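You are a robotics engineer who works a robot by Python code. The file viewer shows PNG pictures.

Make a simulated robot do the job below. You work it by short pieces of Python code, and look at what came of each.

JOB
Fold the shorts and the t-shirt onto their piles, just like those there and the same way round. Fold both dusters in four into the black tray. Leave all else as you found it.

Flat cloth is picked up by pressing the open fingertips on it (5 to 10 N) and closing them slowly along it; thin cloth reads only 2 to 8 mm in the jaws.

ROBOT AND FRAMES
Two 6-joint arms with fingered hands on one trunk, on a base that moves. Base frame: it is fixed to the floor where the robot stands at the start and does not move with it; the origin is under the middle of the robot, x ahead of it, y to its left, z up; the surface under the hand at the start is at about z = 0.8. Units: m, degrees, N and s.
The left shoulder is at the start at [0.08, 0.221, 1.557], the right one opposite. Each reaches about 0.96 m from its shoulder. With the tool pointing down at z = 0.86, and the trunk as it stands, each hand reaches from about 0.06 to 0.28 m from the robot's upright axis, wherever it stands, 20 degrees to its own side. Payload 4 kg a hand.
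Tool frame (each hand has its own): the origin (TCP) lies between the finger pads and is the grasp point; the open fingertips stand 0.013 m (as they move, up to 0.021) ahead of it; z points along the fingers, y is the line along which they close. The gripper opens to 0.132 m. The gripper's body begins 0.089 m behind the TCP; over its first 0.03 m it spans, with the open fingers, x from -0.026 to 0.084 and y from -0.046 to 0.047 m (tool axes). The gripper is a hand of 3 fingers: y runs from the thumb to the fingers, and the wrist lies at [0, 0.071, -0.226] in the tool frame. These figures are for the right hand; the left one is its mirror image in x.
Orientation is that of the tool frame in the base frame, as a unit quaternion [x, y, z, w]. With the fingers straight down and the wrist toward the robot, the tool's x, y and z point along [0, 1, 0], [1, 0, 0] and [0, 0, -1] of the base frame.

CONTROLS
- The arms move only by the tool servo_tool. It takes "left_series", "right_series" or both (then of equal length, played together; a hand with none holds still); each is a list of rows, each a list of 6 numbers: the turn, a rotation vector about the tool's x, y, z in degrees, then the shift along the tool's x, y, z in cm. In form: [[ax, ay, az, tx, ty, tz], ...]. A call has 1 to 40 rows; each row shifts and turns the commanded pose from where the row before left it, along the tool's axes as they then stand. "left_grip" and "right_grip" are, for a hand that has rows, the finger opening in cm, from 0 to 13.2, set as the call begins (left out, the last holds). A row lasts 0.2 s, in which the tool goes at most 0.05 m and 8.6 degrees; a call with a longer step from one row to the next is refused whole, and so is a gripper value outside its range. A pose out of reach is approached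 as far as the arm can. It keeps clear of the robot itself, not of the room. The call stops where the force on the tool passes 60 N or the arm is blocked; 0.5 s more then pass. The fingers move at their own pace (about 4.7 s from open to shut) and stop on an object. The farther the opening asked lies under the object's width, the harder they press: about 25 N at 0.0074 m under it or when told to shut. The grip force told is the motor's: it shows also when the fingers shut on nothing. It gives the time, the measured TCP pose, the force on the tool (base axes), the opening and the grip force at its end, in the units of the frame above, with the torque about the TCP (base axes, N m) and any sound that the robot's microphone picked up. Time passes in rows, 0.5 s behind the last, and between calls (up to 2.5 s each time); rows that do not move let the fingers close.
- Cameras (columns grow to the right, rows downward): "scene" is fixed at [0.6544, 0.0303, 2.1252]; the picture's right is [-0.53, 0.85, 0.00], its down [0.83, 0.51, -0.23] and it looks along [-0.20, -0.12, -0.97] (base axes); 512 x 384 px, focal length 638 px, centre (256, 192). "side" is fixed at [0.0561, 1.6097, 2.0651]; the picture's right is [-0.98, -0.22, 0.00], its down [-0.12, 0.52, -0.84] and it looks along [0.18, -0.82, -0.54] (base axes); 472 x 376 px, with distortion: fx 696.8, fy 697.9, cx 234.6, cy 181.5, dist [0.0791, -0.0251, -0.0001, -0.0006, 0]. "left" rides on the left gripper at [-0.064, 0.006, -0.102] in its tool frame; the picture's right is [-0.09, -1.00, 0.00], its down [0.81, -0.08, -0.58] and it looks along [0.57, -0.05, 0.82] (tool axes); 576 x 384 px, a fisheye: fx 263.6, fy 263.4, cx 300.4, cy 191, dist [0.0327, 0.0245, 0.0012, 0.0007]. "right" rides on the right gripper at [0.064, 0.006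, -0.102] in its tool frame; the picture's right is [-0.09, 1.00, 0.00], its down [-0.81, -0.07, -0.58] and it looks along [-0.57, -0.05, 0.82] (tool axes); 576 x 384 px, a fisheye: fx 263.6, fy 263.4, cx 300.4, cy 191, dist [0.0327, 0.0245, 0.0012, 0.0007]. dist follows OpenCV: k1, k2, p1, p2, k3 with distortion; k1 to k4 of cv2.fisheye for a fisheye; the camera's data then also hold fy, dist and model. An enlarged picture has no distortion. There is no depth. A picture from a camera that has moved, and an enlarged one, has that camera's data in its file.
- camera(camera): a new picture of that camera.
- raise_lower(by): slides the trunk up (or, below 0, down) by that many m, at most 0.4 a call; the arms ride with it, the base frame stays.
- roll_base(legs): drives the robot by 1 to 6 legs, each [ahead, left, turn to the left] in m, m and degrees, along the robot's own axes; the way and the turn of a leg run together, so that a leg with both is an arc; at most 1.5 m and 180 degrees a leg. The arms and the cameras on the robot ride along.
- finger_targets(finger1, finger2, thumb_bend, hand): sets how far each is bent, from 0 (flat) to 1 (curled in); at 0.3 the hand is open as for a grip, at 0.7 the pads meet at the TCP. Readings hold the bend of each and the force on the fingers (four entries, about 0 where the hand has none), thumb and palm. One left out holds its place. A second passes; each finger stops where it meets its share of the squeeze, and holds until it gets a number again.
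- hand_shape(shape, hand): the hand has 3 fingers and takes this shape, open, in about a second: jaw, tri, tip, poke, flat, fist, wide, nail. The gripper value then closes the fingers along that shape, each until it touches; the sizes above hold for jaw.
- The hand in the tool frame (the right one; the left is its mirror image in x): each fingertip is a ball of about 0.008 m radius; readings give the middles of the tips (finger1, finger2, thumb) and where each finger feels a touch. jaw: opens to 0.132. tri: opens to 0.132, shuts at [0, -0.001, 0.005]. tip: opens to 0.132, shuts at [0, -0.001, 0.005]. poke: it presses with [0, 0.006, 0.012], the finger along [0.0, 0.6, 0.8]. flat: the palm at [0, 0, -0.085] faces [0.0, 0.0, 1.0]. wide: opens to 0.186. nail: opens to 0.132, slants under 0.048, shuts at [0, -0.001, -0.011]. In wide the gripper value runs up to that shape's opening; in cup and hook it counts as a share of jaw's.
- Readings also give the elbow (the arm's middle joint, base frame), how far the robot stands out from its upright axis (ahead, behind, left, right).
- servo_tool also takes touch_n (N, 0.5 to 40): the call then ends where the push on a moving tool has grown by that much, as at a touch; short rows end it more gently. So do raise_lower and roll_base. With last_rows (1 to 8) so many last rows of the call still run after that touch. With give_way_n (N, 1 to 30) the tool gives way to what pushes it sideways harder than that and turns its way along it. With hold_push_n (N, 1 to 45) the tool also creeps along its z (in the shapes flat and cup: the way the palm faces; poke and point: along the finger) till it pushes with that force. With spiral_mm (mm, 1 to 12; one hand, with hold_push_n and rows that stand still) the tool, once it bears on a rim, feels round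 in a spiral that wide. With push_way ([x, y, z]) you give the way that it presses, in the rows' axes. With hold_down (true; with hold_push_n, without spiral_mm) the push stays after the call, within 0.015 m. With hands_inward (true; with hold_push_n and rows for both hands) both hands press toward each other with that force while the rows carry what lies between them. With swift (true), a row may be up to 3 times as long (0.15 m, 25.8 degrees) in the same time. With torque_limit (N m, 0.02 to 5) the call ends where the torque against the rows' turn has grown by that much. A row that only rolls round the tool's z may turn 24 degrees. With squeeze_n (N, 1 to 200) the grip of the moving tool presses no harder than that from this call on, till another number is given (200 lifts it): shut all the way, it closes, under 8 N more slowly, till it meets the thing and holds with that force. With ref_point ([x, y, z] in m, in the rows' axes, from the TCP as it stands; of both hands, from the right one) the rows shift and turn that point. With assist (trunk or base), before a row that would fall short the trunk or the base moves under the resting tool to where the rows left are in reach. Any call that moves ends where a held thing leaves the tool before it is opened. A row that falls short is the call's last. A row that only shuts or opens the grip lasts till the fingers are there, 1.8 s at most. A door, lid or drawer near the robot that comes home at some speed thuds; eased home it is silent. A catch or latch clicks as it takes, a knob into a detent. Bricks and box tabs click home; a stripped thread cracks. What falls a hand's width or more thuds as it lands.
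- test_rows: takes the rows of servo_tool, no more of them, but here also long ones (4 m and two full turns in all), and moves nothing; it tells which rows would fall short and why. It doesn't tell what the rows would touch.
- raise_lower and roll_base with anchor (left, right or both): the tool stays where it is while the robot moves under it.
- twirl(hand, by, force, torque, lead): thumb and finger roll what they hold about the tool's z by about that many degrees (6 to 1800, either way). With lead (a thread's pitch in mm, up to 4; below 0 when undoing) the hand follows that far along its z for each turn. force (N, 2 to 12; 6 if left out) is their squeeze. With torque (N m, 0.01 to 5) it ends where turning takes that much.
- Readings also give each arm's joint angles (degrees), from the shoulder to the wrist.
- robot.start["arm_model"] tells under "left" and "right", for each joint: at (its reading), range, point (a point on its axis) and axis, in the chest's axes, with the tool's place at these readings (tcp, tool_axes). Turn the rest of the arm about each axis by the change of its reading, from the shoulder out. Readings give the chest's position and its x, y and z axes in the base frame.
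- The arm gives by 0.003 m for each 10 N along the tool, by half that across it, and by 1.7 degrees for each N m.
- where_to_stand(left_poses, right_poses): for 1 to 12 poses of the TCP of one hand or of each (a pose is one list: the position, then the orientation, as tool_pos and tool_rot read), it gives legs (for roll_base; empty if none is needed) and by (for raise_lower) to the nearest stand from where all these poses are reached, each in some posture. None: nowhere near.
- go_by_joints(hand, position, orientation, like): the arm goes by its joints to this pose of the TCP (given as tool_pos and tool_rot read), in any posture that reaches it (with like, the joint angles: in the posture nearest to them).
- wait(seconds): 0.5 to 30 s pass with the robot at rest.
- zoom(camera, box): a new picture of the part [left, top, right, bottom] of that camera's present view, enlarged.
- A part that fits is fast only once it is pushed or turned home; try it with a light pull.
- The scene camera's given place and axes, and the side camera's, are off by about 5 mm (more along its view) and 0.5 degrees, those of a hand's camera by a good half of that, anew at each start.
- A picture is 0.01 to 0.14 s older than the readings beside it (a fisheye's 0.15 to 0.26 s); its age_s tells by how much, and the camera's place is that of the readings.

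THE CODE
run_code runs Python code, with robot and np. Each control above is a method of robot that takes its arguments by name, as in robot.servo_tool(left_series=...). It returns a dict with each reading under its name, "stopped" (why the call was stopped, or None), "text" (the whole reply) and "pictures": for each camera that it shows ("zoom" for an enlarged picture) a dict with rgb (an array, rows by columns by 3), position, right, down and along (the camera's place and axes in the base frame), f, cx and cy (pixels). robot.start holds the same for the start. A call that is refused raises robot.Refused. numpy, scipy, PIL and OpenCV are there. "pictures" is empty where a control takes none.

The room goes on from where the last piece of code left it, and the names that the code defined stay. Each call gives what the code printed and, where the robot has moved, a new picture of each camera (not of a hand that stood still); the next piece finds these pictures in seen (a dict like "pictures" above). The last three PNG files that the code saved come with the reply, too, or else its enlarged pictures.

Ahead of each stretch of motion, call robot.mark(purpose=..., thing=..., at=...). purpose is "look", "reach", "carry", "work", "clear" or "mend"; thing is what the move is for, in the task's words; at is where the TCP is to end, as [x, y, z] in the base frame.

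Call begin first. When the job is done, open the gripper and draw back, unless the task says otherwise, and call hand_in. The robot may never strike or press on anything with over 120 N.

Request:
begin()

```text
The code runs in /workdir/runs/start0.
time_s: 0.0
left_tool_pos: [0.543, -0.068, 0.9758]
left_tool_rot: [0.707, 0.707, -0.001, -0.001]
left_contact_force: [0.0, 0.0, 0.0]
left_ft_torque: [0.0, 0.0, 0.0]
left_gripper_width: 0.1319
left_grasp_force: 0.1
left_shape: jaw
left_bend: [0.3, 0.3, 0.3]
left_finger forces: [0.1, 0.0, 0.1, 0.1, 0.1, 0.1]
left_fingertips: [[-0.0118, 0.0744, 0.0053], [0.0116, 0.0746, 0.0048], [0.0005, -0.075, 0.0044]]
left_joint angles: [-27.4, 38.8, 0.0, 43.1, 19.8, -116.8, 30.6]
left_elbow: [0.315, 0.099, 1.289]
right_tool_pos: [0.4239, -0.532, 0.9241]
right_tool_rot: [0.707, 0.707, 0.001, -0.001]
right_contact_force: [0.0, 0.0, 0.0]
right_ft_torque: [0.0, 0.0, 0.0]
right_gripper_width: 0.1319
right_grasp_force: 0.1
right_shape: jaw
right_bend: [0.3, 0.3, 0.3]
right_finger forces: [0.0, 0.0, 0.0, 0.1, 0.1, 0.0]
right_fingertips: [[0.0123, 0.0741, 0.0051], [-0.0119, 0.0739, 0.005], [-0.0004, -0.0743, 0.004]]
right_joint angles: [35.9, 21.1, 0.0, 64.4, -25.4, -116.9, -40.9]
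right_elbow: [0.218, -0.321, 1.221]
trunk travel left (down, up): [-0.81, 0.03]
robot x, y, heading: [0.0018, 0.0027, 0.3]
stands out: [0.68, 0.29, 0.3, 0.59]
chest position: [0.0044, -0.018, 1.5583]
chest axes: [[1.0, 0.0, -0.0028], [0.0, 0.9999, 0.0116], [0.0028, -0.0116, 0.9999]]
at 0 s; pictures: scene, right, left, side
```

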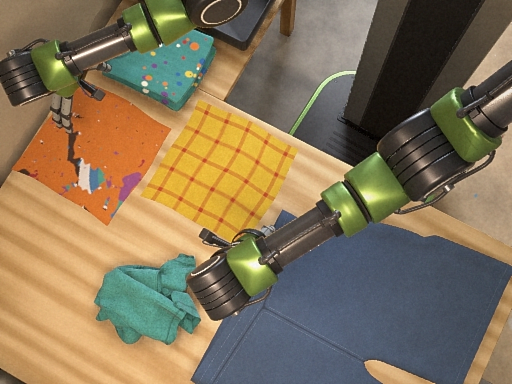

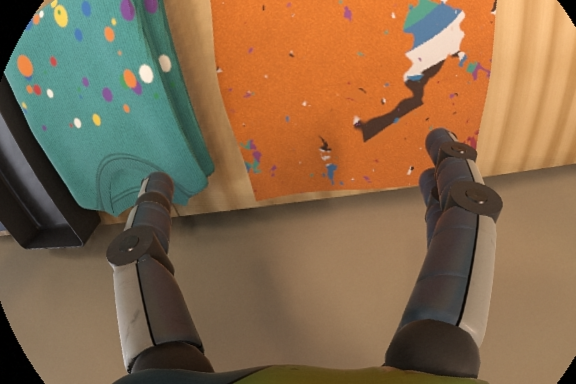

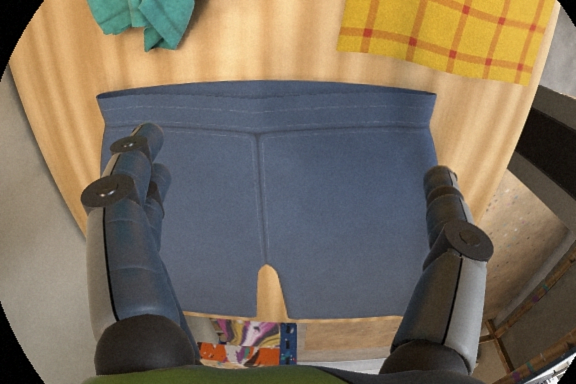

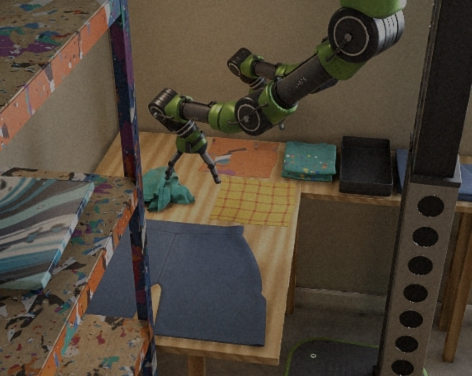

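```python
import numpy as np, cv2, os
from PIL import Image
print(robot.start.keys())
for k,v in robot.start['pictures'].items():
    print(k,{a:(b if a!='rgb' else b.shape) for a,b in v.items()})
r=robot.zoom(camera='side',box=[260,110,472,230])
Image.fromarray(r['pictures']['zoom']['rgb']).save('z1.png')
print({a:(b if a!='rgb' else b.shape) for a,b in r['pictures']['zoom'].items()})
r=robot.zoom(camera='scene',box=[80,0,300,130])
Image.fromarray(r['pictures']['zoom']['rgb']).save('z2.png')
r=robot.zoom(camera='scene',box=[70,220,230,370])
Image.fromarray(r['pictures']['zoom']['rgb']).save('z3.png')
print(robot.start['arm_model'])
```

```text
dict_keys(['stopped', 'text', 'time_s', 'left_tool_pos', 'left_tool_rot', 'left_contact_force', 'left_ft_torque', 'left_gripper_width', 'left_grasp_force', 'left_shape', 'left_bend', 'left_finger forces', 'left_fingertips', 'left_joint angles', 'left_elbow', 'right_tool_pos', 'right_tool_rot', 'right_contact_force', 'right_ft_torque', 'right_gripper_width', 'right_grasp_force', 'right_shape', 'right_bend', 'right_finger forces', 'right_fingertips', 'right_joint angles', 'right_elbow', 'trunk travel left (down, up)', 'robot x, y, heading', 'stands out', 'chest position', 'chest axes', 'pictures', 'arm_model'])
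scene {'position': array([0.6544, 0.0303, 2.1252]), 'right': array([-0.5257,  0.8507,  0.    ]), 'down': array([ 0.8277,  0.5115, -0.2308]), 'along': array([-0.1963, -0.1213, -0.973 ]), 'f': 638.4, 'cx': 256.0, 'cy': 192.0, 'age_s': 0.093, 'rgb': (384, 512, 3)}
right {'position': array([ 0.4303, -0.4688,  1.0256]), 'right': array([ 0.9957, -0.0918, -0.0013]), 'down': array([-0.0745, -0.8154,  0.574 ]), 'along': array([-0.0537, -0.5715, -0.8189]), 'f': 263.6, 'cx': 300.4, 'cy': 191.0, 'fy': 263.4, 'dist': array([0.0327, 0.0245, 0.0012, 0.0007]), 'model': 'fisheye', 'age_s': 0.207, 'rgb': (384, 576, 3)}
left {'position': array([ 0.5493, -0.1311,  1.0768]), 'right': array([-0.9957, -0.0932,  0.0013]), 'down': array([-0.0754,  0.814 ,  0.576 ]), 'along': array([-0.0547,  0.5735, -0.8175]), 'f': 263.6, 'cx': 300.4, 'cy': 191.0, 'fy': 263.4, 'dist': array([0.0327, 0.0245, 0.0012, 0.0007]), 'model': 'fisheye', 'age_s': 0.175, 'rgb': (384, 576, 3)}
side {'position': array([0.0561, 1.6097, 2.0651]), 'right': array([-0.9763, -0.2162,  0.    ]), 'down': array([-0.1161,  0.5244, -0.8435]), 'along': array([ 0.1824, -0.8236, -0.5371]), 'f': 696.8, 'cx': 234.6, 'cy': 181.5, 'fy': 697.9, 'dist': array([ 0.0791, -0.0251, -0.0001, -0.0006,  0.    ]), 'model': 'radial', 'age_s': 0.091, 'rgb': (376, 472, 3)}
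{'position': array([0.0561, 1.6097, 2.0651]), 'right': array([-0.9763, -0.2162,  0.    ]), 'down': array([-0.1161,  0.5244, -0.8435]), 'along': array([ 0.1824, -0.8236, -0.5371]), 'f': 1565.1, 'cx': -57.0, 'cy': 213.8, 'age_s': 0.091, 'rgb': (376, 472, 3)}
{'left': {'at': [-27.4, 38.78, 0.0, 43.06, 19.83, -116.8, 30.58], 'range': [[-107.0, 107.0], [-66.0, 124.0], [0.0, 0.0], [2.0, 147.0], [-164.0, 164.0], [-115.0, 115.0], [-172.0, 172.0]], 'point': [[0.0753, 0.24, 0.0998], [0.0756, 0.2388, -0.0038], [0.1384, 0.2054, -0.091], [0.3111, 0.114, -0.2703], [0.4027, 0.066, -0.3226], [0.6072, -0.0403, -0.3538], [0.5624, -0.0415, -0.4076]], 'axis': [[-0.0028, 0.0116, 0.9999], [-0.4603, -0.8877, 0.009], [0.0, 0.0, 0.0], [-0.4603, -0.8877, 0.009], [-0.8792, 0.4572, 0.1342], [-0.3912, -0.8534, 0.3445], [0.6392, 0.0174, 0.7688]], 'slides': [False, False, False, False, False, False, False], 'tcp': [0.5375, -0.0454, -0.5797], 'tool_axes': [[-0.0001, 0.9997, -0.0225], [1.0, 0.0002, 0.0046], [0.0046, -0.0225, -0.9997]]}, 'right': {'at': [35.92, 21.06, 0.0, 64.39, -25.41, -116.87, -40.93], 'range': [[-107.0, 107.0], [-66.0, 124.0], [0.0, 0.0], [2.0, 147.0], [-164.0, 164.0], [-115.0, 115.0], [-172.0, 172.0]], 'point': [[0.0753, -0.2016, 0.1049], [0.0756, -0.2028, 0.0013], [0.1086, -0.2277, -0.1033], [0.2144, -0.3065, -0.3334], [0.3004, -0.3693, -0.379], [0.4882, -0.5055, -0.3953], [0.4435, -0.5067, -0.4492]], 'axis': [[0.0028, -0.0116, -0.9999], [-0.5867, -0.8098, 0.0077], [0.0, 0.0, 0.0], [-0.5867, -0.8098, 0.0077], [0.8075, -0.5857, -0.0703], [-0.5036, -0.7465, 0.435], [-0.6389, -0.0171, -0.7691]], 'slides': [False, False, False, False, False, False, False], 'tcp': [0.4186, -0.5105, -0.6212], 'tool_axes': [[-0.0005, 0.9998, -0.0217], [1.0, 0.0006, 0.005], [0.005, -0.0217, -0.9998]]}}
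at 0 s; pictures: z1.png, z2.png, z3.png
```

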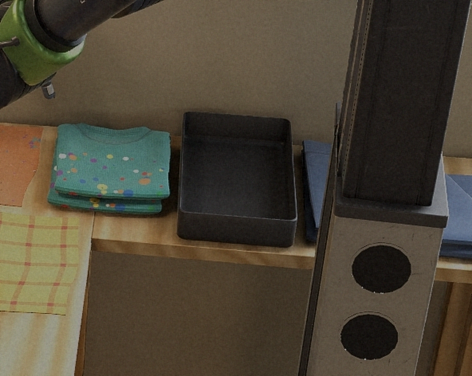

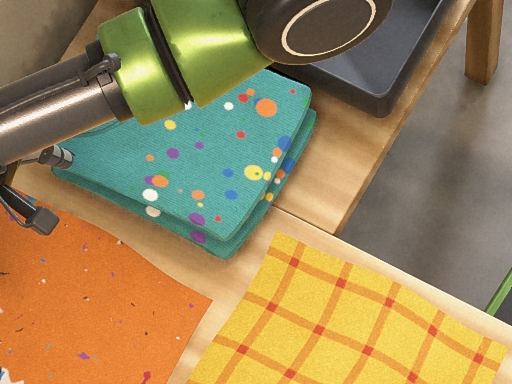

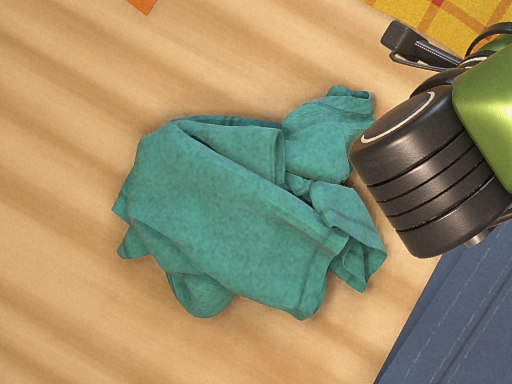

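```python
from scipy.spatial.transform import Rotation as Rot
from PIL import ImageDraw
def proj(c,P):
    P=np.asarray(P,float); d=P-c['position']
    x=d@c['right']; y=d@c['down']; z=d@c['along']
    fx=c['f']; fy=c.get('fy',fx); m=c.get('model')
    if m=='fisheye':
        r=np.hypot(x,y); th=np.arctan2(r,z); k=c['dist']
        thd=th*(1+k[0]*th**2+k[1]*th**4+k[2]*th**6+k[3]*th**8)
        s=thd/np.maximum(r,1e-9); u=x*s; v=y*s
        bad=th>1.45
    else:
        zz=np.where(z>1e-6,z,1e-6); u=x/zz; v=y/zz; bad=z<=1e-6
        if 'dist' in c:
            k1,k2,p1,p2,k3=c['dist']; r2=u*u+v*v; bad=bad|(r2>1.0)
            f=1+k1*r2+k2*r2**2+k3*r2**3
            u,v=u*f+2*p1*u*v+p2*(r2+2*u*u), v*f+p1*(r2+2*v*v)+2*p2*u*v
    U=fx*u+c['cx']; V=fy*v+c['cy']
    U=np.where(bad,-1e4,U); V=np.where(bad,-1e4,V)
    return np.stack([U,V],-1)
def ray(c,u,v):
    fx=c['f']; fy=c.get('fy',fx); m=c.get('model')
    a=(u-c['cx'])/fx; b=(v-c['cy'])/fy
    if m=='fisheye':
        thd=np.hypot(a,b); k=c['dist']; th=thd
        for _ in range(30):
            th=th-(th*(1+k[0]*th**2+k[1]*th**4+k[2]*th**6+k[3]*th**8)-thd)/(1+3*k[0]*th**2+5*k[1]*th**4+7*k[2]*th**6+9*k[3]*th**8)
        s=np.sin(th)/max(thd,1e-9); d=np.array([a*s,b*s,np.cos(th)])
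    elif 'dist' in c:
        p=cv2.undistortPoints(np.array([[[a,b]]]),np.eye(3),np.array(c['dist']))[0,0]; d=np.array([p[0],p[1],1])
    else: d=np.array([a,b,1.])
    d=d[0]*c['right']+d[1]*c['down']+d[2]*c['along']
    return d/np.linalg.norm(d)
def onz(c,u,v,z):
    d=ray(c,u,v); return c['position']+d*(z-c['position'][2])/d[2]
def tri(obs):
    A=np.zeros((3,3)); b=np.zeros(3)
    for c,u,v in obs:
        d=ray(c,u,v); M=np.eye(3)-np.outer(d,d); A+=M; b+=M@c['position']
    P=np.linalg.solve(A,b)
    return P,[float(np.linalg.norm(np.cross(P-c['position'],ray(c,u,v)))) for c,u,v in obs]
def ortho(c,x0,x1,y0,y1,z=0.8,res=0.0015,grid=0.1,gain=1.0,name=None,pts=None):
    # picture: up = +x, left = +y
    xs=np.arange(x1,x0,-res); ys=np.arange(y1,y0,-res)
    X,Y=np.meshgrid(xs,ys,indexing='ij')
    uv=proj(c,np.stack([X,Y,np.full_like(X,z)],-1)).astype(np.float32)
    im=cv2.remap(np.ascontiguousarray(c['rgb']),uv[...,0]-0.5*0,uv[...,1]-0.5*0,cv2.INTER_CUBIC)
    im=np.clip(im.astype(float)*gain,0,255).astype(np.uint8)
    if name:
        I=Image.fromarray(im).convert('RGB'); D=ImageDraw.Draw(I,'RGBA')
        if grid:
            for gx in np.arange(np.ceil(x0/grid-1e-6)*grid,x1+1e-6,grid):
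                r=(x1-gx)/res; D.line([(0,r),(I.width,r)],fill=(255,255,255,70)); D.text((2,r+1),'%.2f'%gx,fill=(255,255,0,255))
            for gy in np.arange(np.ceil(y0/grid-1e-6)*grid,y1+1e-6,grid):
                q=(y1-gy)/res; D.line([(q,0),(q,I.height)],fill=(255,255,255,70)); D.text((q+2,2),'%.2f'%gy,fill=(255,255,0,255))
        if pts is not None:
            for p in pts:
                r=(x1-p[0])/res; q=(y1-p[1])/res; D.ellipse([q-3,r-3,q+3,r+3],outline=(255,0,0,255))
        I.save(name)
    return im
S0=robot.start['pictures']
ortho(S0['scene'],-0.1,1.1,-0.75,0.6,name='o1.png')
ortho(S0['side'],-0.6,1.1,-0.8,0.6,name='o2.png',gain=1.6,res=0.002)
ortho(S0['left'],0.1,1.1,-0.4,0.7,name='o3.png')
```

```text
at 0 s; pictures: o1.png, o2.png, o3.png
```

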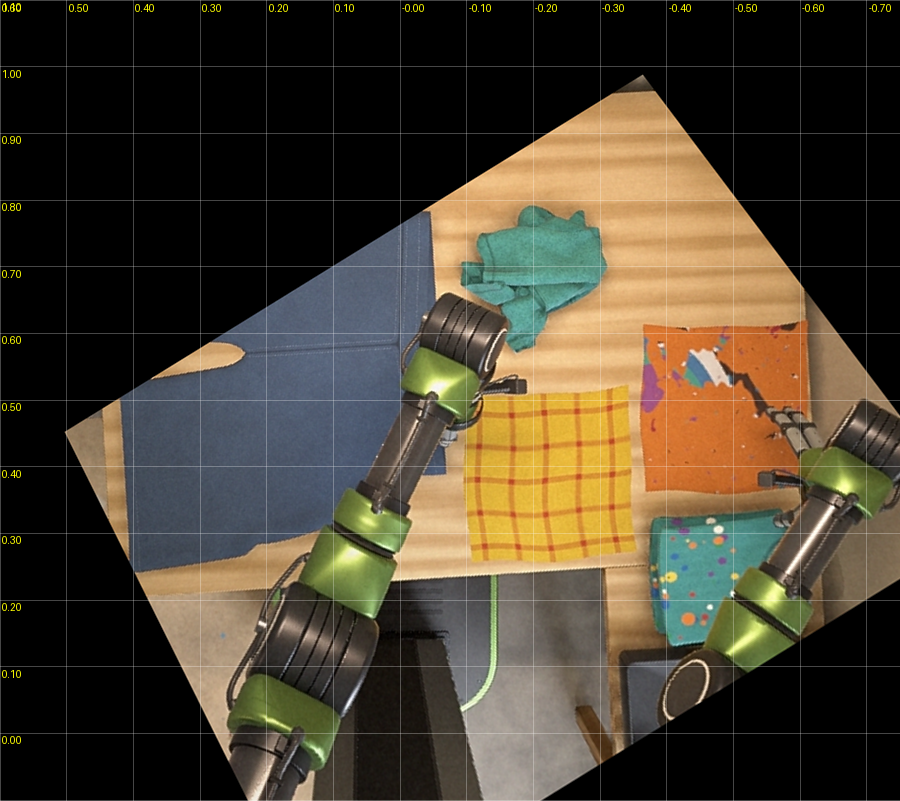

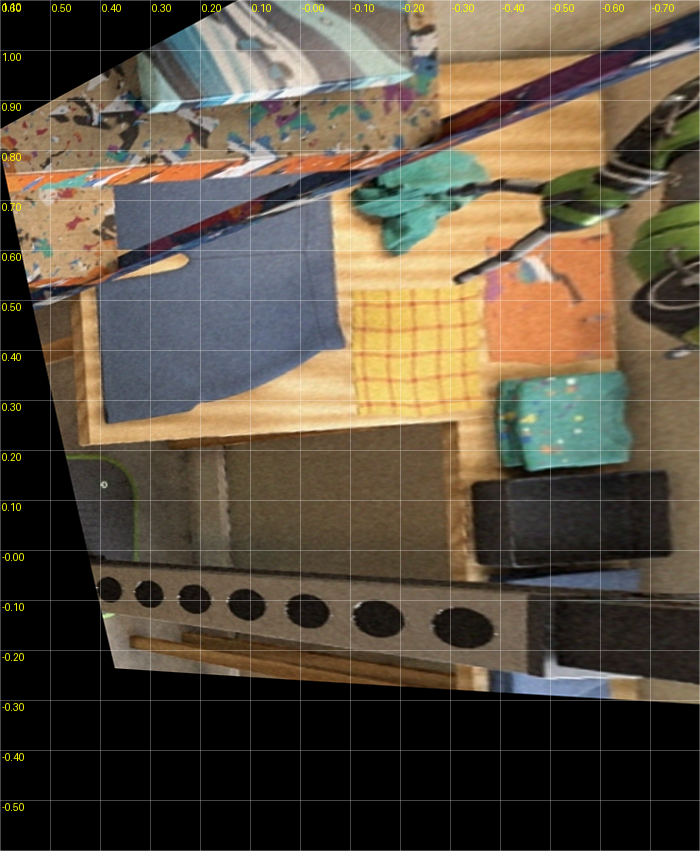

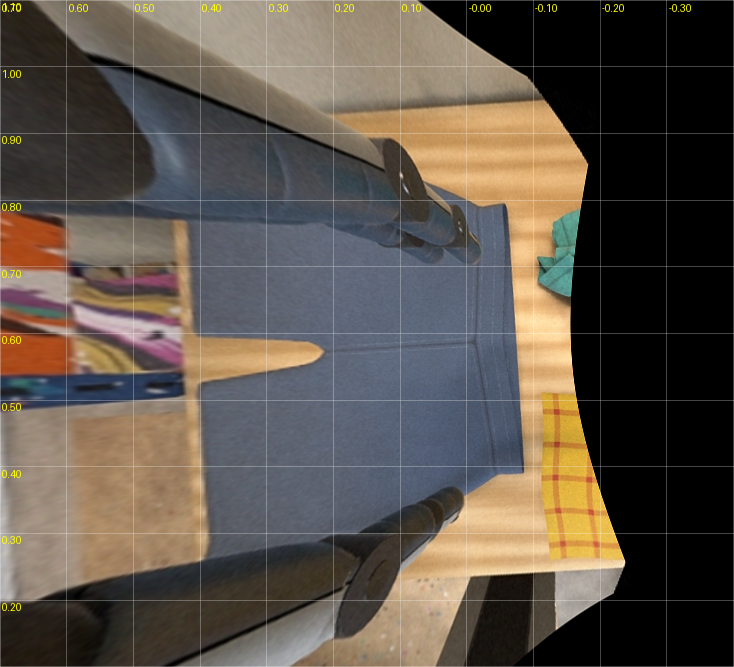

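```python
def Z(cam,box,name,gain=1.0,scale=2):
    r=robot.zoom(camera=cam,box=box); c=r['pictures']['zoom']
    im=np.clip(c['rgb'].astype(float)*gain,0,255).astype(np.uint8)
    I=Image.fromarray(im); I=I.resize((int(I.width*scale),int(I.height*scale)),Image.BICUBIC); I.save(name); return c
zA=Z('side',[272,128,352,192],'z1.png',1.6)
zB=Z('side',[385,135,472,205],'z2.png',1.8)
zC=Z('right',[0,0,260,260],'z3.png',1.2)
```

```text
at 0 s; pictures: z1.png, z2.png, z3.png
```

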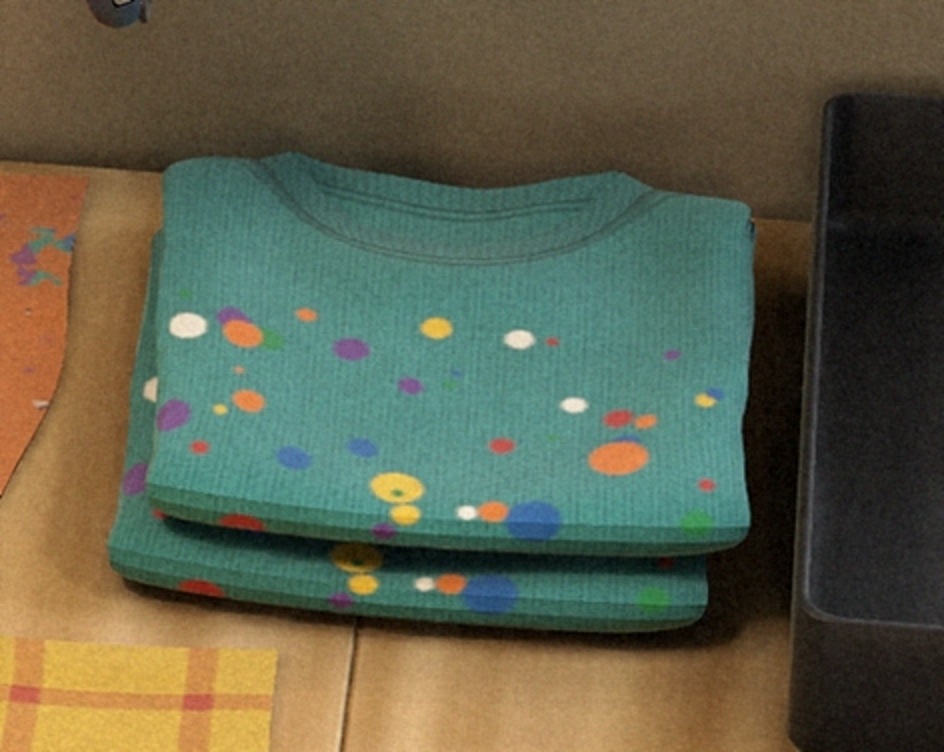

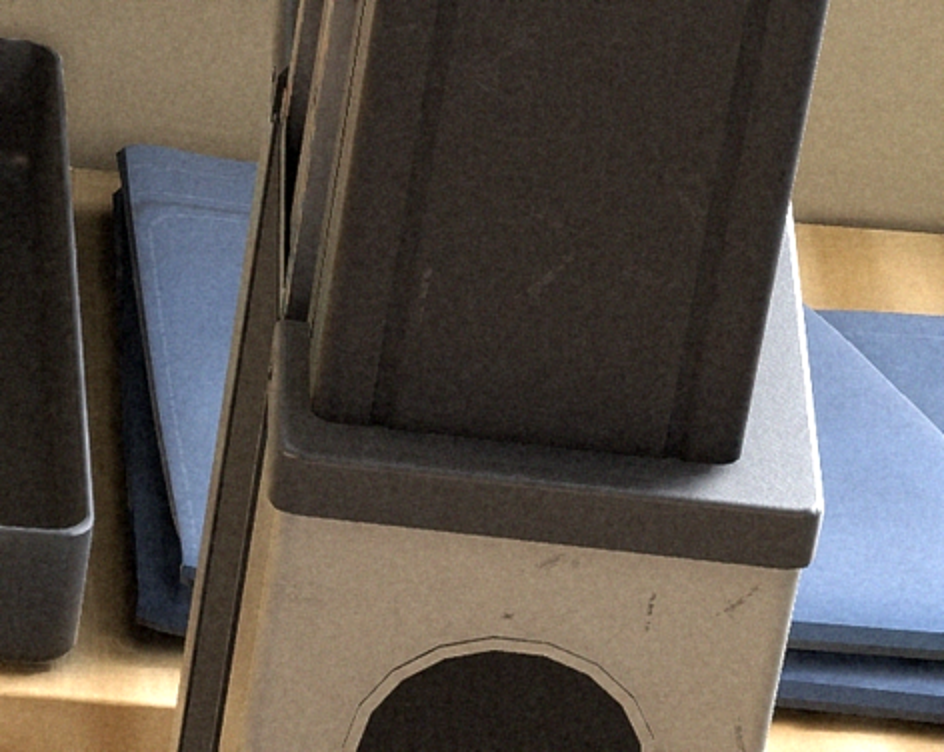

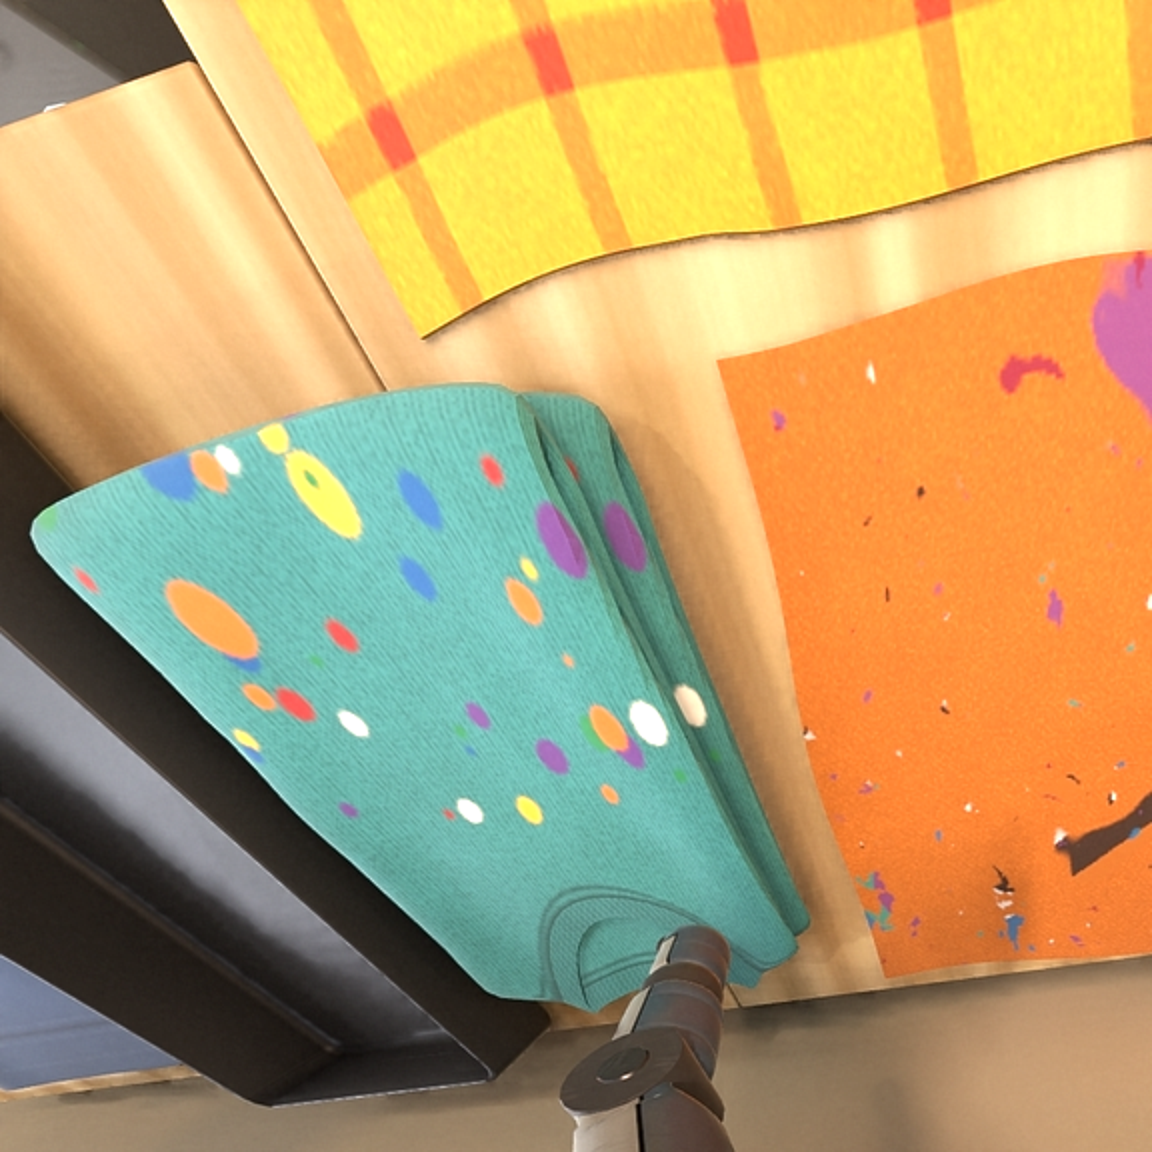

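```python
from scipy.optimize import least_squares
AM=robot.start['arm_model']
IDX=[0,1,3,4,5,6]
def rodr(a,t):
    K=np.array([[0,-a[2],a[1]],[a[2],0,-a[0]],[-a[1],a[0],0]]); return np.eye(3)+np.sin(t)*K+(1-np.cos(t))*K@K
MOD={}
for h in ('left','right'):
    m=AM[h]; ax=np.array(m['axis'])[IDX]; ax=ax/np.linalg.norm(ax,axis=1)[:,None]
    T=np.array(m['tool_axes']).T; U,_,Vt=np.linalg.svd(T)
    MOD[h]=dict(at=np.array(m['at'])[IDX],pt=np.array(m['point'])[IDX],ax=ax,tcp=np.array(m['tcp']),T=U@Vt,rng=np.array(m['range'])[IDX])
def fk(h,q,full=False):
    m=MOD[h]; R=np.eye(3); t=np.zeros(3); pts=[]; axs=[]
    for i in range(6):
        pts.append(R@m['pt'][i]+t); axs.append(R@m['ax'][i])
        Ri=rodr(m['ax'][i],np.radians(q[i]-m['at'][i])); ti=m['pt'][i]-Ri@m['pt'][i]
        t=R@ti+t; R=R@Ri
    if full: return R@m['tcp']+t,R@m['T'],np.array(pts),np.array(axs)
    return R@m['tcp']+t,R@m['T']
def ik(h,p,R,q0,it=60):
    m=MOD[h]; q=np.array(q0,float)
    for k in range(it):
        pp,RR,pts,axs=fk(h,q,True)
        e=np.r_[p-pp,0.3*Rot.from_matrix(R@RR.T).as_rotvec()]
        if np.linalg.norm(e)<2e-4: break
        J=np.r_[np.cross(axs,pp-pts).T,0.3*axs.T]
        dq=J.T@np.linalg.solve(J@J.T+1e-4*np.eye(6),e); dq=np.degrees(dq)
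        s=np.abs(dq).max(); 
        if s>20: dq*=20/s
        q=np.clip(q+dq,m['rng'][:,0],m['rng'][:,1])
    return q,np.linalg.norm(e)
def chest(st): return np.array(st['chest position']),np.array(st['chest axes']).T
st=robot.start
cp,cR=chest(st)
for h in ('left','right'):
    p,R,pts,axs=fk(h,MOD[h]['at'],True); print(cp+cR@p,st[h+'_tool_pos']); print(np.round(cp+pts@cR.T,3))
    print(np.round((pts-p)@R,3), np.round(axs[-1]@R,3))
def Rdown(yaw,tilt=0,tdir=0):
    # yaw: heading of tool y in base; tilt: fingers lean toward heading tdir
    c,s=np.cos(np.radians(yaw)),np.sin(np.radians(yaw))
    R=np.array([[-s,c,0],[c,s,0],[0,0,-1.]]).T
    if tilt:
        a=np.array([np.sin(np.radians(tdir)),-np.cos(np.radians(tdir)),0]); R=rodr(a,np.radians(tilt))@R
    return R
print(Rdown(0,30,0)[:,2])
def seeds(h):
    s=1 if h=='left' else -1
    out=[]
    for j4 in (-120,-60,0,60,120):
        for j5 in (-60,60):
            for j6 in (-110,0,110):
                out.append([0,30,60,j4,j5,j6])
    return out
def ikall(h,p,R):
    sol=[]
    for q0 in seeds(h):
        q,e=ik(h,p,R,q0,40)
        if e<1e-3 and not any(np.abs(q-s).max()<3 for s in sol): sol.append(q)
    return sol
for yaw in range(0,360,45):
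    print(yaw,[np.round(s).astype(int).tolist() for s in ikall('right',np.array([0.5,-0.15,0.81-1.35]),Rdown(yaw))])
```

```text
[ 0.54027684 -0.05667094  0.97662633] [0.543, -0.068, 0.9758]
[[ 0.08   0.221  1.661]
 [ 0.08   0.221  1.557]
 [ 0.315  0.099  1.288]
 [ 0.406  0.052  1.235]
 [ 0.611 -0.054  1.202]
 [ 0.566 -0.055  1.149]]
[[ 0.27  -0.459 -0.688]
 [ 0.271 -0.459 -0.584]
 [ 0.152 -0.225 -0.314]
 [ 0.106 -0.134 -0.26 ]
 [ 0.     0.071 -0.226]
 [ 0.     0.026 -0.172]] [ 0.     0.643 -0.766]
[ 0.42126064 -0.52124303  0.93006824] [0.4239, -0.532, 0.9241]
[[ 0.08  -0.221  1.661]
 [ 0.08  -0.221  1.557]
 [ 0.218 -0.321  1.221]
 [ 0.304 -0.383  1.174]
 [ 0.491 -0.519  1.156]
 [ 0.447 -0.519  1.102]]
[[ 0.293 -0.339 -0.734]
 [ 0.294 -0.34  -0.631]
 [ 0.198 -0.203 -0.293]
 [ 0.136 -0.117 -0.246]
 [ 0.     0.071 -0.226]
 [ 0.     0.026 -0.172]] [-0.    -0.643  0.766]
[ 0.5        0.        -0.8660254]
0 []
45 []
90 [[-17, 10, 94, -41, -112, -86], [-17, 10, 94, 139, 112, 94]]
135 [[-16, 2, 104, -34, -85, -122], [-16, 2, 104, 146, 85, 58]]
180 [[-9, -3, 109, -6, -67, -170]]
225 [[-1, -1, 107, -152, 77, -43], [-1, -1, 107, 28, -77, 137]]
270 [[2, 7, 98, 42, -103, 98], [2, 7, 98, -138, 103, -82]]
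315 []
at 0 s; pictures: none, as the robot has not moved
```

```python
from scipy.spatial.transform import Slerp
from scipy.interpolate import PchipInterpolator
ST=dict(robot.start)
def upd(r):
    for k,v in r.items():
        if k not in('pictures',): ST[k]=v
    return r
def pose(h): return np.array(ST[h+'_tool_pos'],float),Rot.from_quat(ST[h+'_tool_rot']).as_matrix()
def joints(h): return np.array(ST[h+'_joint angles'])[IDX]
def rows_from(poses,p0,R0):
    rows=[]
    for p,R in poses:
        w=np.degrees(Rot.from_matrix(R0.T@R).as_rotvec()); t=R0.T@(p-p0)*100
        rows.append([float(x) for x in np.r_[w,t]]); p0,R0=p,R
    return rows
def dense(p0,R0,wps,m=60):
    P=np.array([p0]+[np.array(w[0],float) for w in wps]); Rs=[R0]+[w[1] for w in wps]
    k=np.arange(len(P)); s=np.linspace(0,k[-1],m*len(wps)+1)
    Pd=PchipInterpolator(k,P)(s) if len(P)>2 else P[0]+np.outer(s,P[1]-P[0])
    Rd=Slerp(k,Rot.from_matrix(np.array(Rs)))(s)
    return Pd,Rd
def plan(left=None,right=None,step=0.04,astep=7.5,start=None,ease=True):
    D={}
    for h,w in (('left',left),('right',right)):
        if w: 
            p0,R0=start[h] if start else pose(h); D[h]=dense(p0,R0,w)
    cost=None
    for h,(P,R) in D.items():
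        c=np.maximum(np.linalg.norm(np.diff(P,axis=0),axis=1)/step,np.degrees((R[:-1].inv()*R[1:]).magnitude())/astep)
        cost=c if cost is None else np.maximum(cost,c)
    cum=np.r_[0,np.cumsum(cost+1e-7)]; n=max(1,int(np.ceil(cum[-1])))
    w=np.ones(n)
    if ease and n>=3: w=np.r_[0.5,np.ones(n-1),0.5]
    tt=np.cumsum(w)/w.sum()*cum[-1]; idx=np.interp(tt,cum,np.arange(len(cum)))
    out={}
    for h,(P,R) in D.items():
        k=np.arange(len(P)); idx=np.clip(idx,0,k[-1]); Pi=np.stack([np.interp(idx,k,P[:,j]) for j in range(3)],1); Ri=Slerp(k,R)(idx).as_matrix()
        out[h]=list(zip(Pi,Ri))
    return out
def chest_at(bx,by,hd,cz):
    Rz=rodr(np.array([0,0,1.]),np.radians(hd)); c0,R0=chest(robot.start)
    return np.array([bx,by,0])+Rz@np.array([c0[0],c0[1],0])+[0,0,cz],Rz@R0
def simq(h,poses,q0=None,ch=None,verbose=False):
    cp,cR=ch if ch is not None else chest(ST); q=joints(h) if q0 is None else np.array(q0,float); Q=[];E=[];W=[]
    for p,R in poses:
        q,e=ik(h,cR.T@(p-cp),cR.T@R,q); Q.append(q);E.append(e); W.append(cp+fk(h,q,True)[2]@cR.T)
        if verbose: print(np.round(p,3),np.round(q).astype(int),round(e,4),'elb',np.round(W[-1][2],2),'wr',np.round(W[-1][4],2))
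    return np.array(Q),np.array(E),np.array(W)
def series(pl): return {h+'_series':rows_from(ps,*pose(h)) for h,ps in pl.items()}
def show(r=None):
    if r is not None and r.get('stopped'): print('STOPPED:',r['stopped'])
    for h in ('left','right'):
        p,R=pose(h); print(h,np.round(p,4),'yaw %.0f'%np.degrees(np.arctan2(R[1,1],R[0,1])),'z',np.round(R[:,2],2),'F',ST[h+'_contact_force'],'w',ST[h+'_gripper_width'],'g',ST[h+'_grasp_force'],'q',np.round(joints(h)).astype(int))
    print('t',ST['time_s'],'base',ST['robot x, y, heading'],'chest',ST['chest position'])
def run(pl,**kw):
    S=series(pl); n=len(next(iter(S.values())))
    for i in range(0,n,40):
        r=upd(robot.servo_tool(**{k:v[i:i+40] for k,v in S.items()},**kw))
        if r['stopped']: print('STOPPED:',r['stopped']); break
    return r
def go(left=None,right=None,step=0.04,astep=7.5,**kw): return run(plan(left,right,step,astep),**kw)
def test(pl):
    r=robot.test_rows(**{k:v[:40] for k,v in series(pl).items()}); print(r['text'][:900])
pl=plan(right=[((0.34,-0.48,1.02),Rdown(-40)),((0.25,-0.42,1.12),Rdown(-90))])
simq('right',pl['right'],verbose=True); test(pl)
```

```text
[ 0.417 -0.528  0.932] [  37   22   63  -24 -115  -39] 0.0205 elb [ 0.22 -0.33  1.22] wr [ 0.49 -0.53  1.16]
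[ 0.403 -0.519  0.949] [  38   19   71  -21 -115  -35] 0.0633 elb [ 0.21 -0.32  1.22] wr [ 0.47 -0.53  1.18]
[ 0.388 -0.51   0.965] [  39   17   78  -19 -115  -30] 0.1067 elb [ 0.19 -0.31  1.21] wr [ 0.46 -0.53  1.2 ]
[ 0.374 -0.501  0.982] [  40   15   85  -15 -115  -24] 0.1511 elb [ 0.18 -0.31  1.2 ] wr [ 0.44 -0.53  1.22]
[ 0.359 -0.492  0.998] [  41   12   93  -11 -115  -17] 0.197 elb [ 0.17 -0.3   1.2 ] wr [ 0.42 -0.52  1.25]
[ 0.344 -0.483  1.015] [  43   10  102   -7 -115  -10] 0.2446 elb [ 0.16 -0.29  1.2 ] wr [ 0.4  -0.52  1.29]
[ 0.331 -0.474  1.03 ] [  45    9  109    0 -115    0] 0.2866 elb [ 0.15 -0.29  1.19] wr [ 0.37 -0.51  1.32]
[ 0.319 -0.466  1.043] [  48    7  116    8 -115   10] 0.322 elb [ 0.14 -0.29  1.19] wr [ 0.34 -0.51  1.35]
[ 0.307 -0.458  1.057] [  53    6  122   19 -115   23] 0.3471 elb [ 0.13 -0.28  1.19] wr [ 0.31 -0.52  1.37]
[ 0.294 -0.45   1.071] [  57    6  125   30 -115   36] 0.3572 elb [ 0.12 -0.28  1.19] wr [ 0.27 -0.52  1.38]
[ 0.282 -0.442  1.085] [  61    5  127   41 -115   50] 0.3538 elb [ 0.11 -0.28  1.19] wr [ 0.25 -0.53  1.39]
[ 0.269 -0.433  1.099] [  64    5  129   51 -115   62] 0.3425 elb [ 0.11 -0.28  1.19] wr [ 0.23 -0.53  1.39]
[ 0.256 -0.424  1.113] [  67    4  131   60 -115   74] 0.3278 elb [ 0.1  -0.28  1.19] wr [ 0.21 -0.53  1.4 ]
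[ 0.25 -0.42  1.12] [  68    3  132   63 -115   80] 0.32 elb [ 0.1  -0.28  1.18] wr [ 0.2  -0.52  1.4 ]
right hand would fall short: row 1, 2, 3, 4, 5, 6, 7, 8, 9, 10, 11, 12, 13, 14 (row 1: joint 5 at its end (1 is at the shoulder); short by 0.011 m and 3.0 degrees; no clear posture reaches the last pose from here; it does with the base -0.424 m ahead and -0.424 to the left; with assist the robot looks for a place from which the rows are in reach)
right fingertips at the last pose, as now bent (base frame): [[0.26, -0.492, 1.116], [0.236, -0.492, 1.116], [0.248, -0.343, 1.116]]
at 0 s; pictures: scene, side
```

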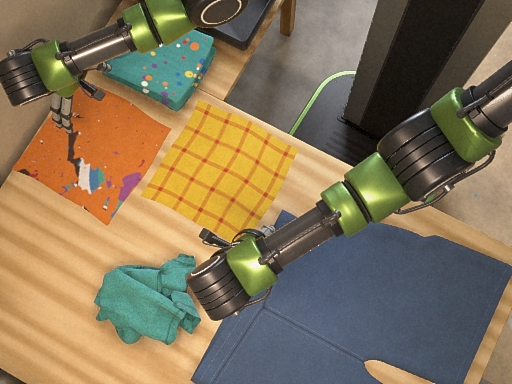

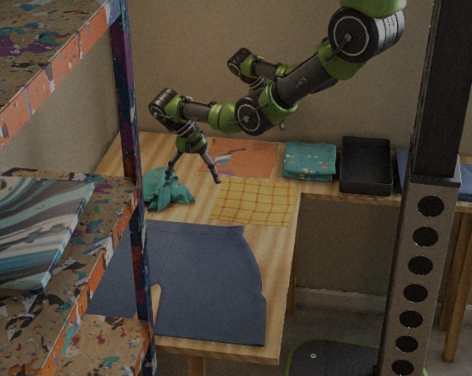

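```python
# reach table for the right arm, tool straight down; distance ahead of the shoulder, depth under it
c0,cR0=chest(robot.start)
def reach_ok(h,p,R,ch,q0s=None):
    cp,cR=ch
    for q0 in (q0s or [[0,20,70,-30,-80,-100],[0,20,70,30,-80,100],[0,20,70,0,-100,0]]):
        q,e=ik(h,cR.T@(np.array(p)-cp),cR.T@R,q0,40)
        if e<1e-3: return q
    return None
ch=chest(robot.start)
for yaw in (0,-45,-90,-135,-160):
    print('yaw',yaw)
    for dz in (0.75,0.65,0.55,0.45,0.35,0.25):
        s=''
        for r in np.arange(0.1,0.86,0.05):
            s+='#' if reach_ok('right',(0.08+r,-0.221,1.557-dz),Rdown(yaw),ch) is not None else '.'
        print('  dz %.2f r .10 '%dz,s,' .85')
```

```text
yaw 0
  dz 0.75 r .10  #######.........  .85
  dz 0.65 r .10  ........#.......  .85
  dz 0.55 r .10  ................  .85
  dz 0.45 r .10  ................  .85
  dz 0.35 r .10  ................  .85
  dz 0.25 r .10  ................  .85
yaw -45
  dz 0.75 r .10  #######.........  .85
  dz 0.65 r .10  .......##.......  .85
  dz 0.55 r .10  ................  .85
  dz 0.45 r .10  ................  .85
  dz 0.35 r .10  ................  .85
  dz 0.25 r .10  ................  .85
yaw -90
  dz 0.75 r .10  ########........  .85
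  dz 0.65 r .10  ##########......  .85
  dz 0.55 r .10  ###########.....  .85
  dz 0.45 r .10  ........####....  .85
  dz 0.35 r .10  ..........###...  .85
  dz 0.25 r .10  ............#...  .85
yaw -135
  dz 0.75 r .10  #########.......  .85
  dz 0.65 r .10  ###########.....  .85
  dz 0.55 r .10  ############....  .85
  dz 0.45 r .10  ...##########...  .85
  dz 0.35 r .10  ....##########..  .85
  dz 0.25 r .10  .........#####..  .85
yaw -160
  dz 0.75 r .10  ##########......  .85
  dz 0.65 r .10  ############....  .85
  dz 0.55 r .10  #############...  .85
  dz 0.45 r .10  ...###########..  .85
  dz 0.35 r .10  .....#########..  .85
  dz 0.25 r .10  ........######..  .85
at 0 s; pictures: none, as the robot has not moved
```

```python
zD=Z('side',[130,190,472,376],'z1.png',2.2)
zE=Z('scene',[220,0,512,220],'z2.png',1.6)
zF=Z('left',[120,270,576,384],'z3.png',1.2,1)
s=S0['side']; sc=S0['scene']
for y in (0.42,0.38,0.3,0.2):
    d=ray(s,197,365); print('leg',y,s['position']+d*(y-s['position'][1])/d[1])
for z in (0.15,0.2,0.25,0.3,0.35):
    print(z,'scene',onz(sc,290,135,z).round(3),onz(sc,322,82,z).round(3),onz(sc,352,72,z).round(3),'side',onz(s,290,352,z).round(3),onz(s,340,342,z).round(3))
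print('col',[ (s['position']+ray(s,u,v)*(0.06-s['position'][1])/ray(s,u,v)[1]).round(3) for u,v in ((397,230),(405,230),(452,230),(378,370),(425,370))])
```

```text
leg 0.42 [0.4164089  0.42       0.72945093]
leg 0.38 [0.42852317 0.38       0.68454384]
leg 0.3 [0.45275173 0.3        0.59472966]
leg 0.2 [0.48303742 0.2        0.48246194]
0.15 scene [ 0.036 -0.222  0.15 ] [-0.178 -0.227  0.15 ] [-0.261 -0.16   0.15 ] side [ 0.255 -0.231  0.15 ] [ 0.08  -0.322  0.15 ]
0.2 scene [ 0.052 -0.216  0.2  ] [-0.157 -0.22   0.2  ] [-0.238 -0.155  0.2  ] side [ 0.249 -0.183  0.2  ] [ 0.079 -0.271  0.2  ]
0.25 scene [ 0.067 -0.209  0.25 ] [-0.136 -0.214  0.25 ] [-0.215 -0.15   0.25 ] side [ 0.244 -0.135  0.25 ] [ 0.078 -0.221  0.25 ]
0.3 scene [ 0.083 -0.203  0.3  ] [-0.115 -0.207  0.3  ] [-0.192 -0.145  0.3  ] side [ 0.239 -0.087  0.3  ] [ 0.078 -0.17   0.3  ]
0.35 scene [ 0.099 -0.196  0.35 ] [-0.094 -0.201  0.35 ] [-0.169 -0.141  0.35 ] side [ 0.234 -0.039  0.35 ] [ 0.077 -0.12   0.35 ]
col [array([-0.041,  0.06 ,  0.963]), array([-0.061,  0.06 ,  0.967]), array([-0.176,  0.06 ,  0.985]), array([-0.046,  0.06 ,  0.439]), array([-0.179,  0.06 ,  0.472])]
at 0 s; pictures: z1.png, z2.png, z3.png
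```

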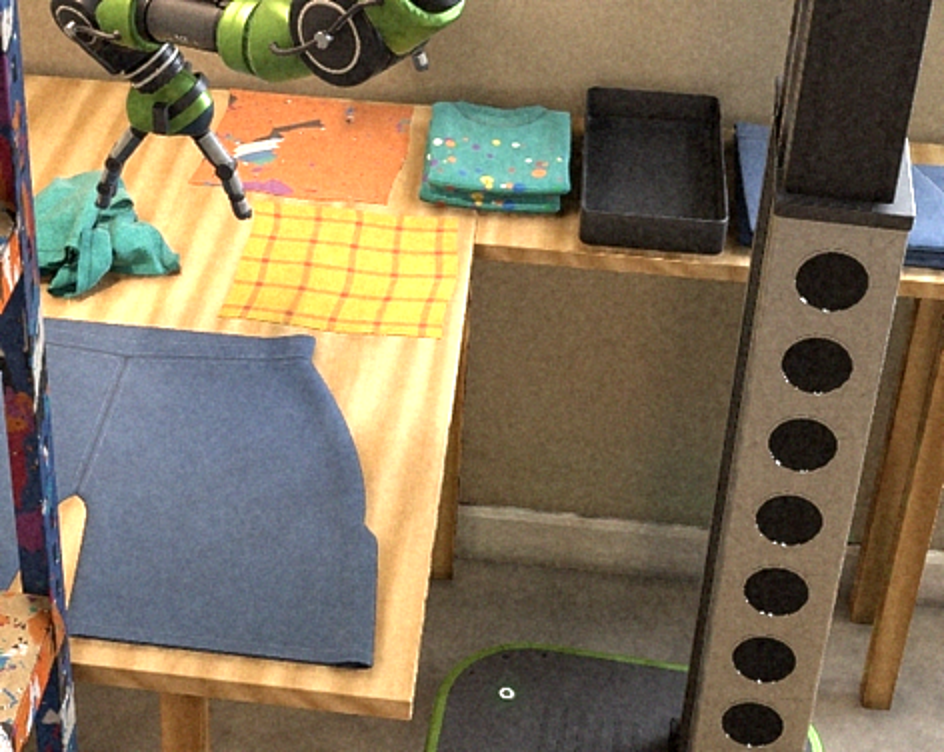

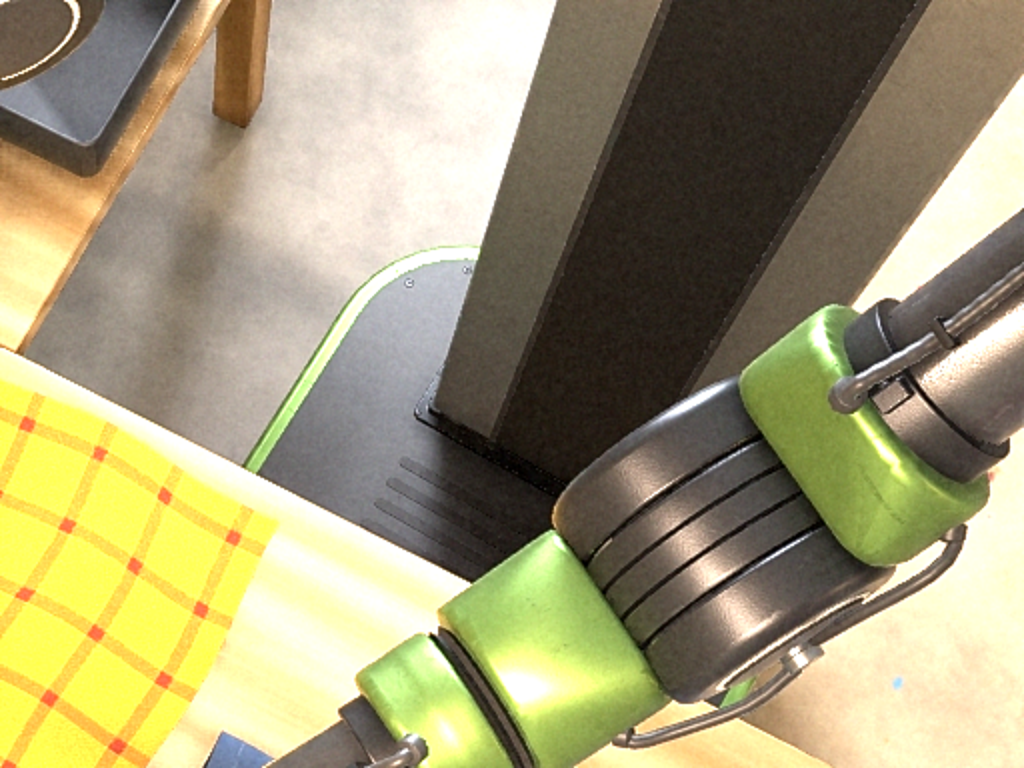

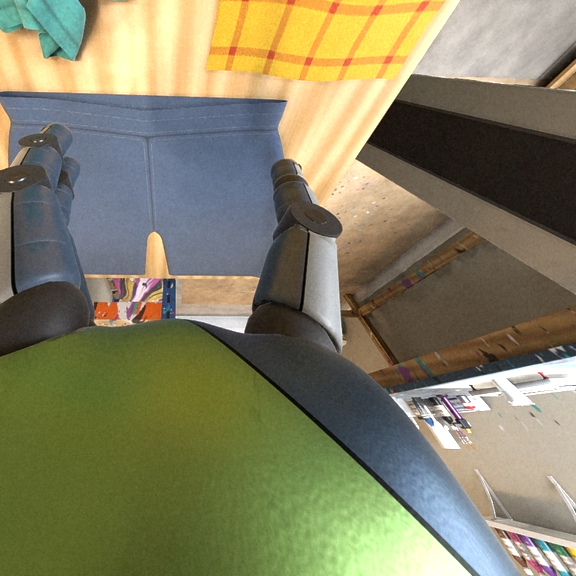

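```python
robot.mark(purpose='reach',thing='shorts',at=[0.69,0.03,0.976])
r=upd(robot.roll_base(legs=[[0.15,0.10,0]])); show(r); print(r['text'][:300])
zB2=Z('side',[380,132,472,205],'z1.png',1.8)
```

```text
left [0.6912 0.0329 0.9762] yaw 0 z [-0.  0. -1.] F [0.2, 0.1, -0.2] w 0.1319 g 0.1 q [ -28   41   40   20 -115   31]
right [ 0.5726 -0.4314  0.9249] yaw 0 z [-0.  0. -1.] F [0.4, 0.1, -0.1] w 0.1319 g 0.1 q [  37   22   61  -25 -115  -42]
t 2.4 base [0.1497, 0.0988, 0.2] chest [0.1529, 0.097, 1.5599]
time_s: 2.4
left_tool_pos: [0.6912, 0.0329, 0.9762]
left_tool_rot: [0.707, 0.708, 0.0, -0.001]
left_contact_force: [0.2, 0.1, -0.2]
left_ft_torque: [-0.01, 0.03, 0.0]
left_gripper_width: 0.1319
left_grasp_force: 0.1
left_shape: jaw
left_bend: [0.3, 0.3, 0.3]
left_finger forces: [0.0, 0.0, 0.0, 0.0,
at 2 s; pictures: scene, right, left, side, z1.png
```

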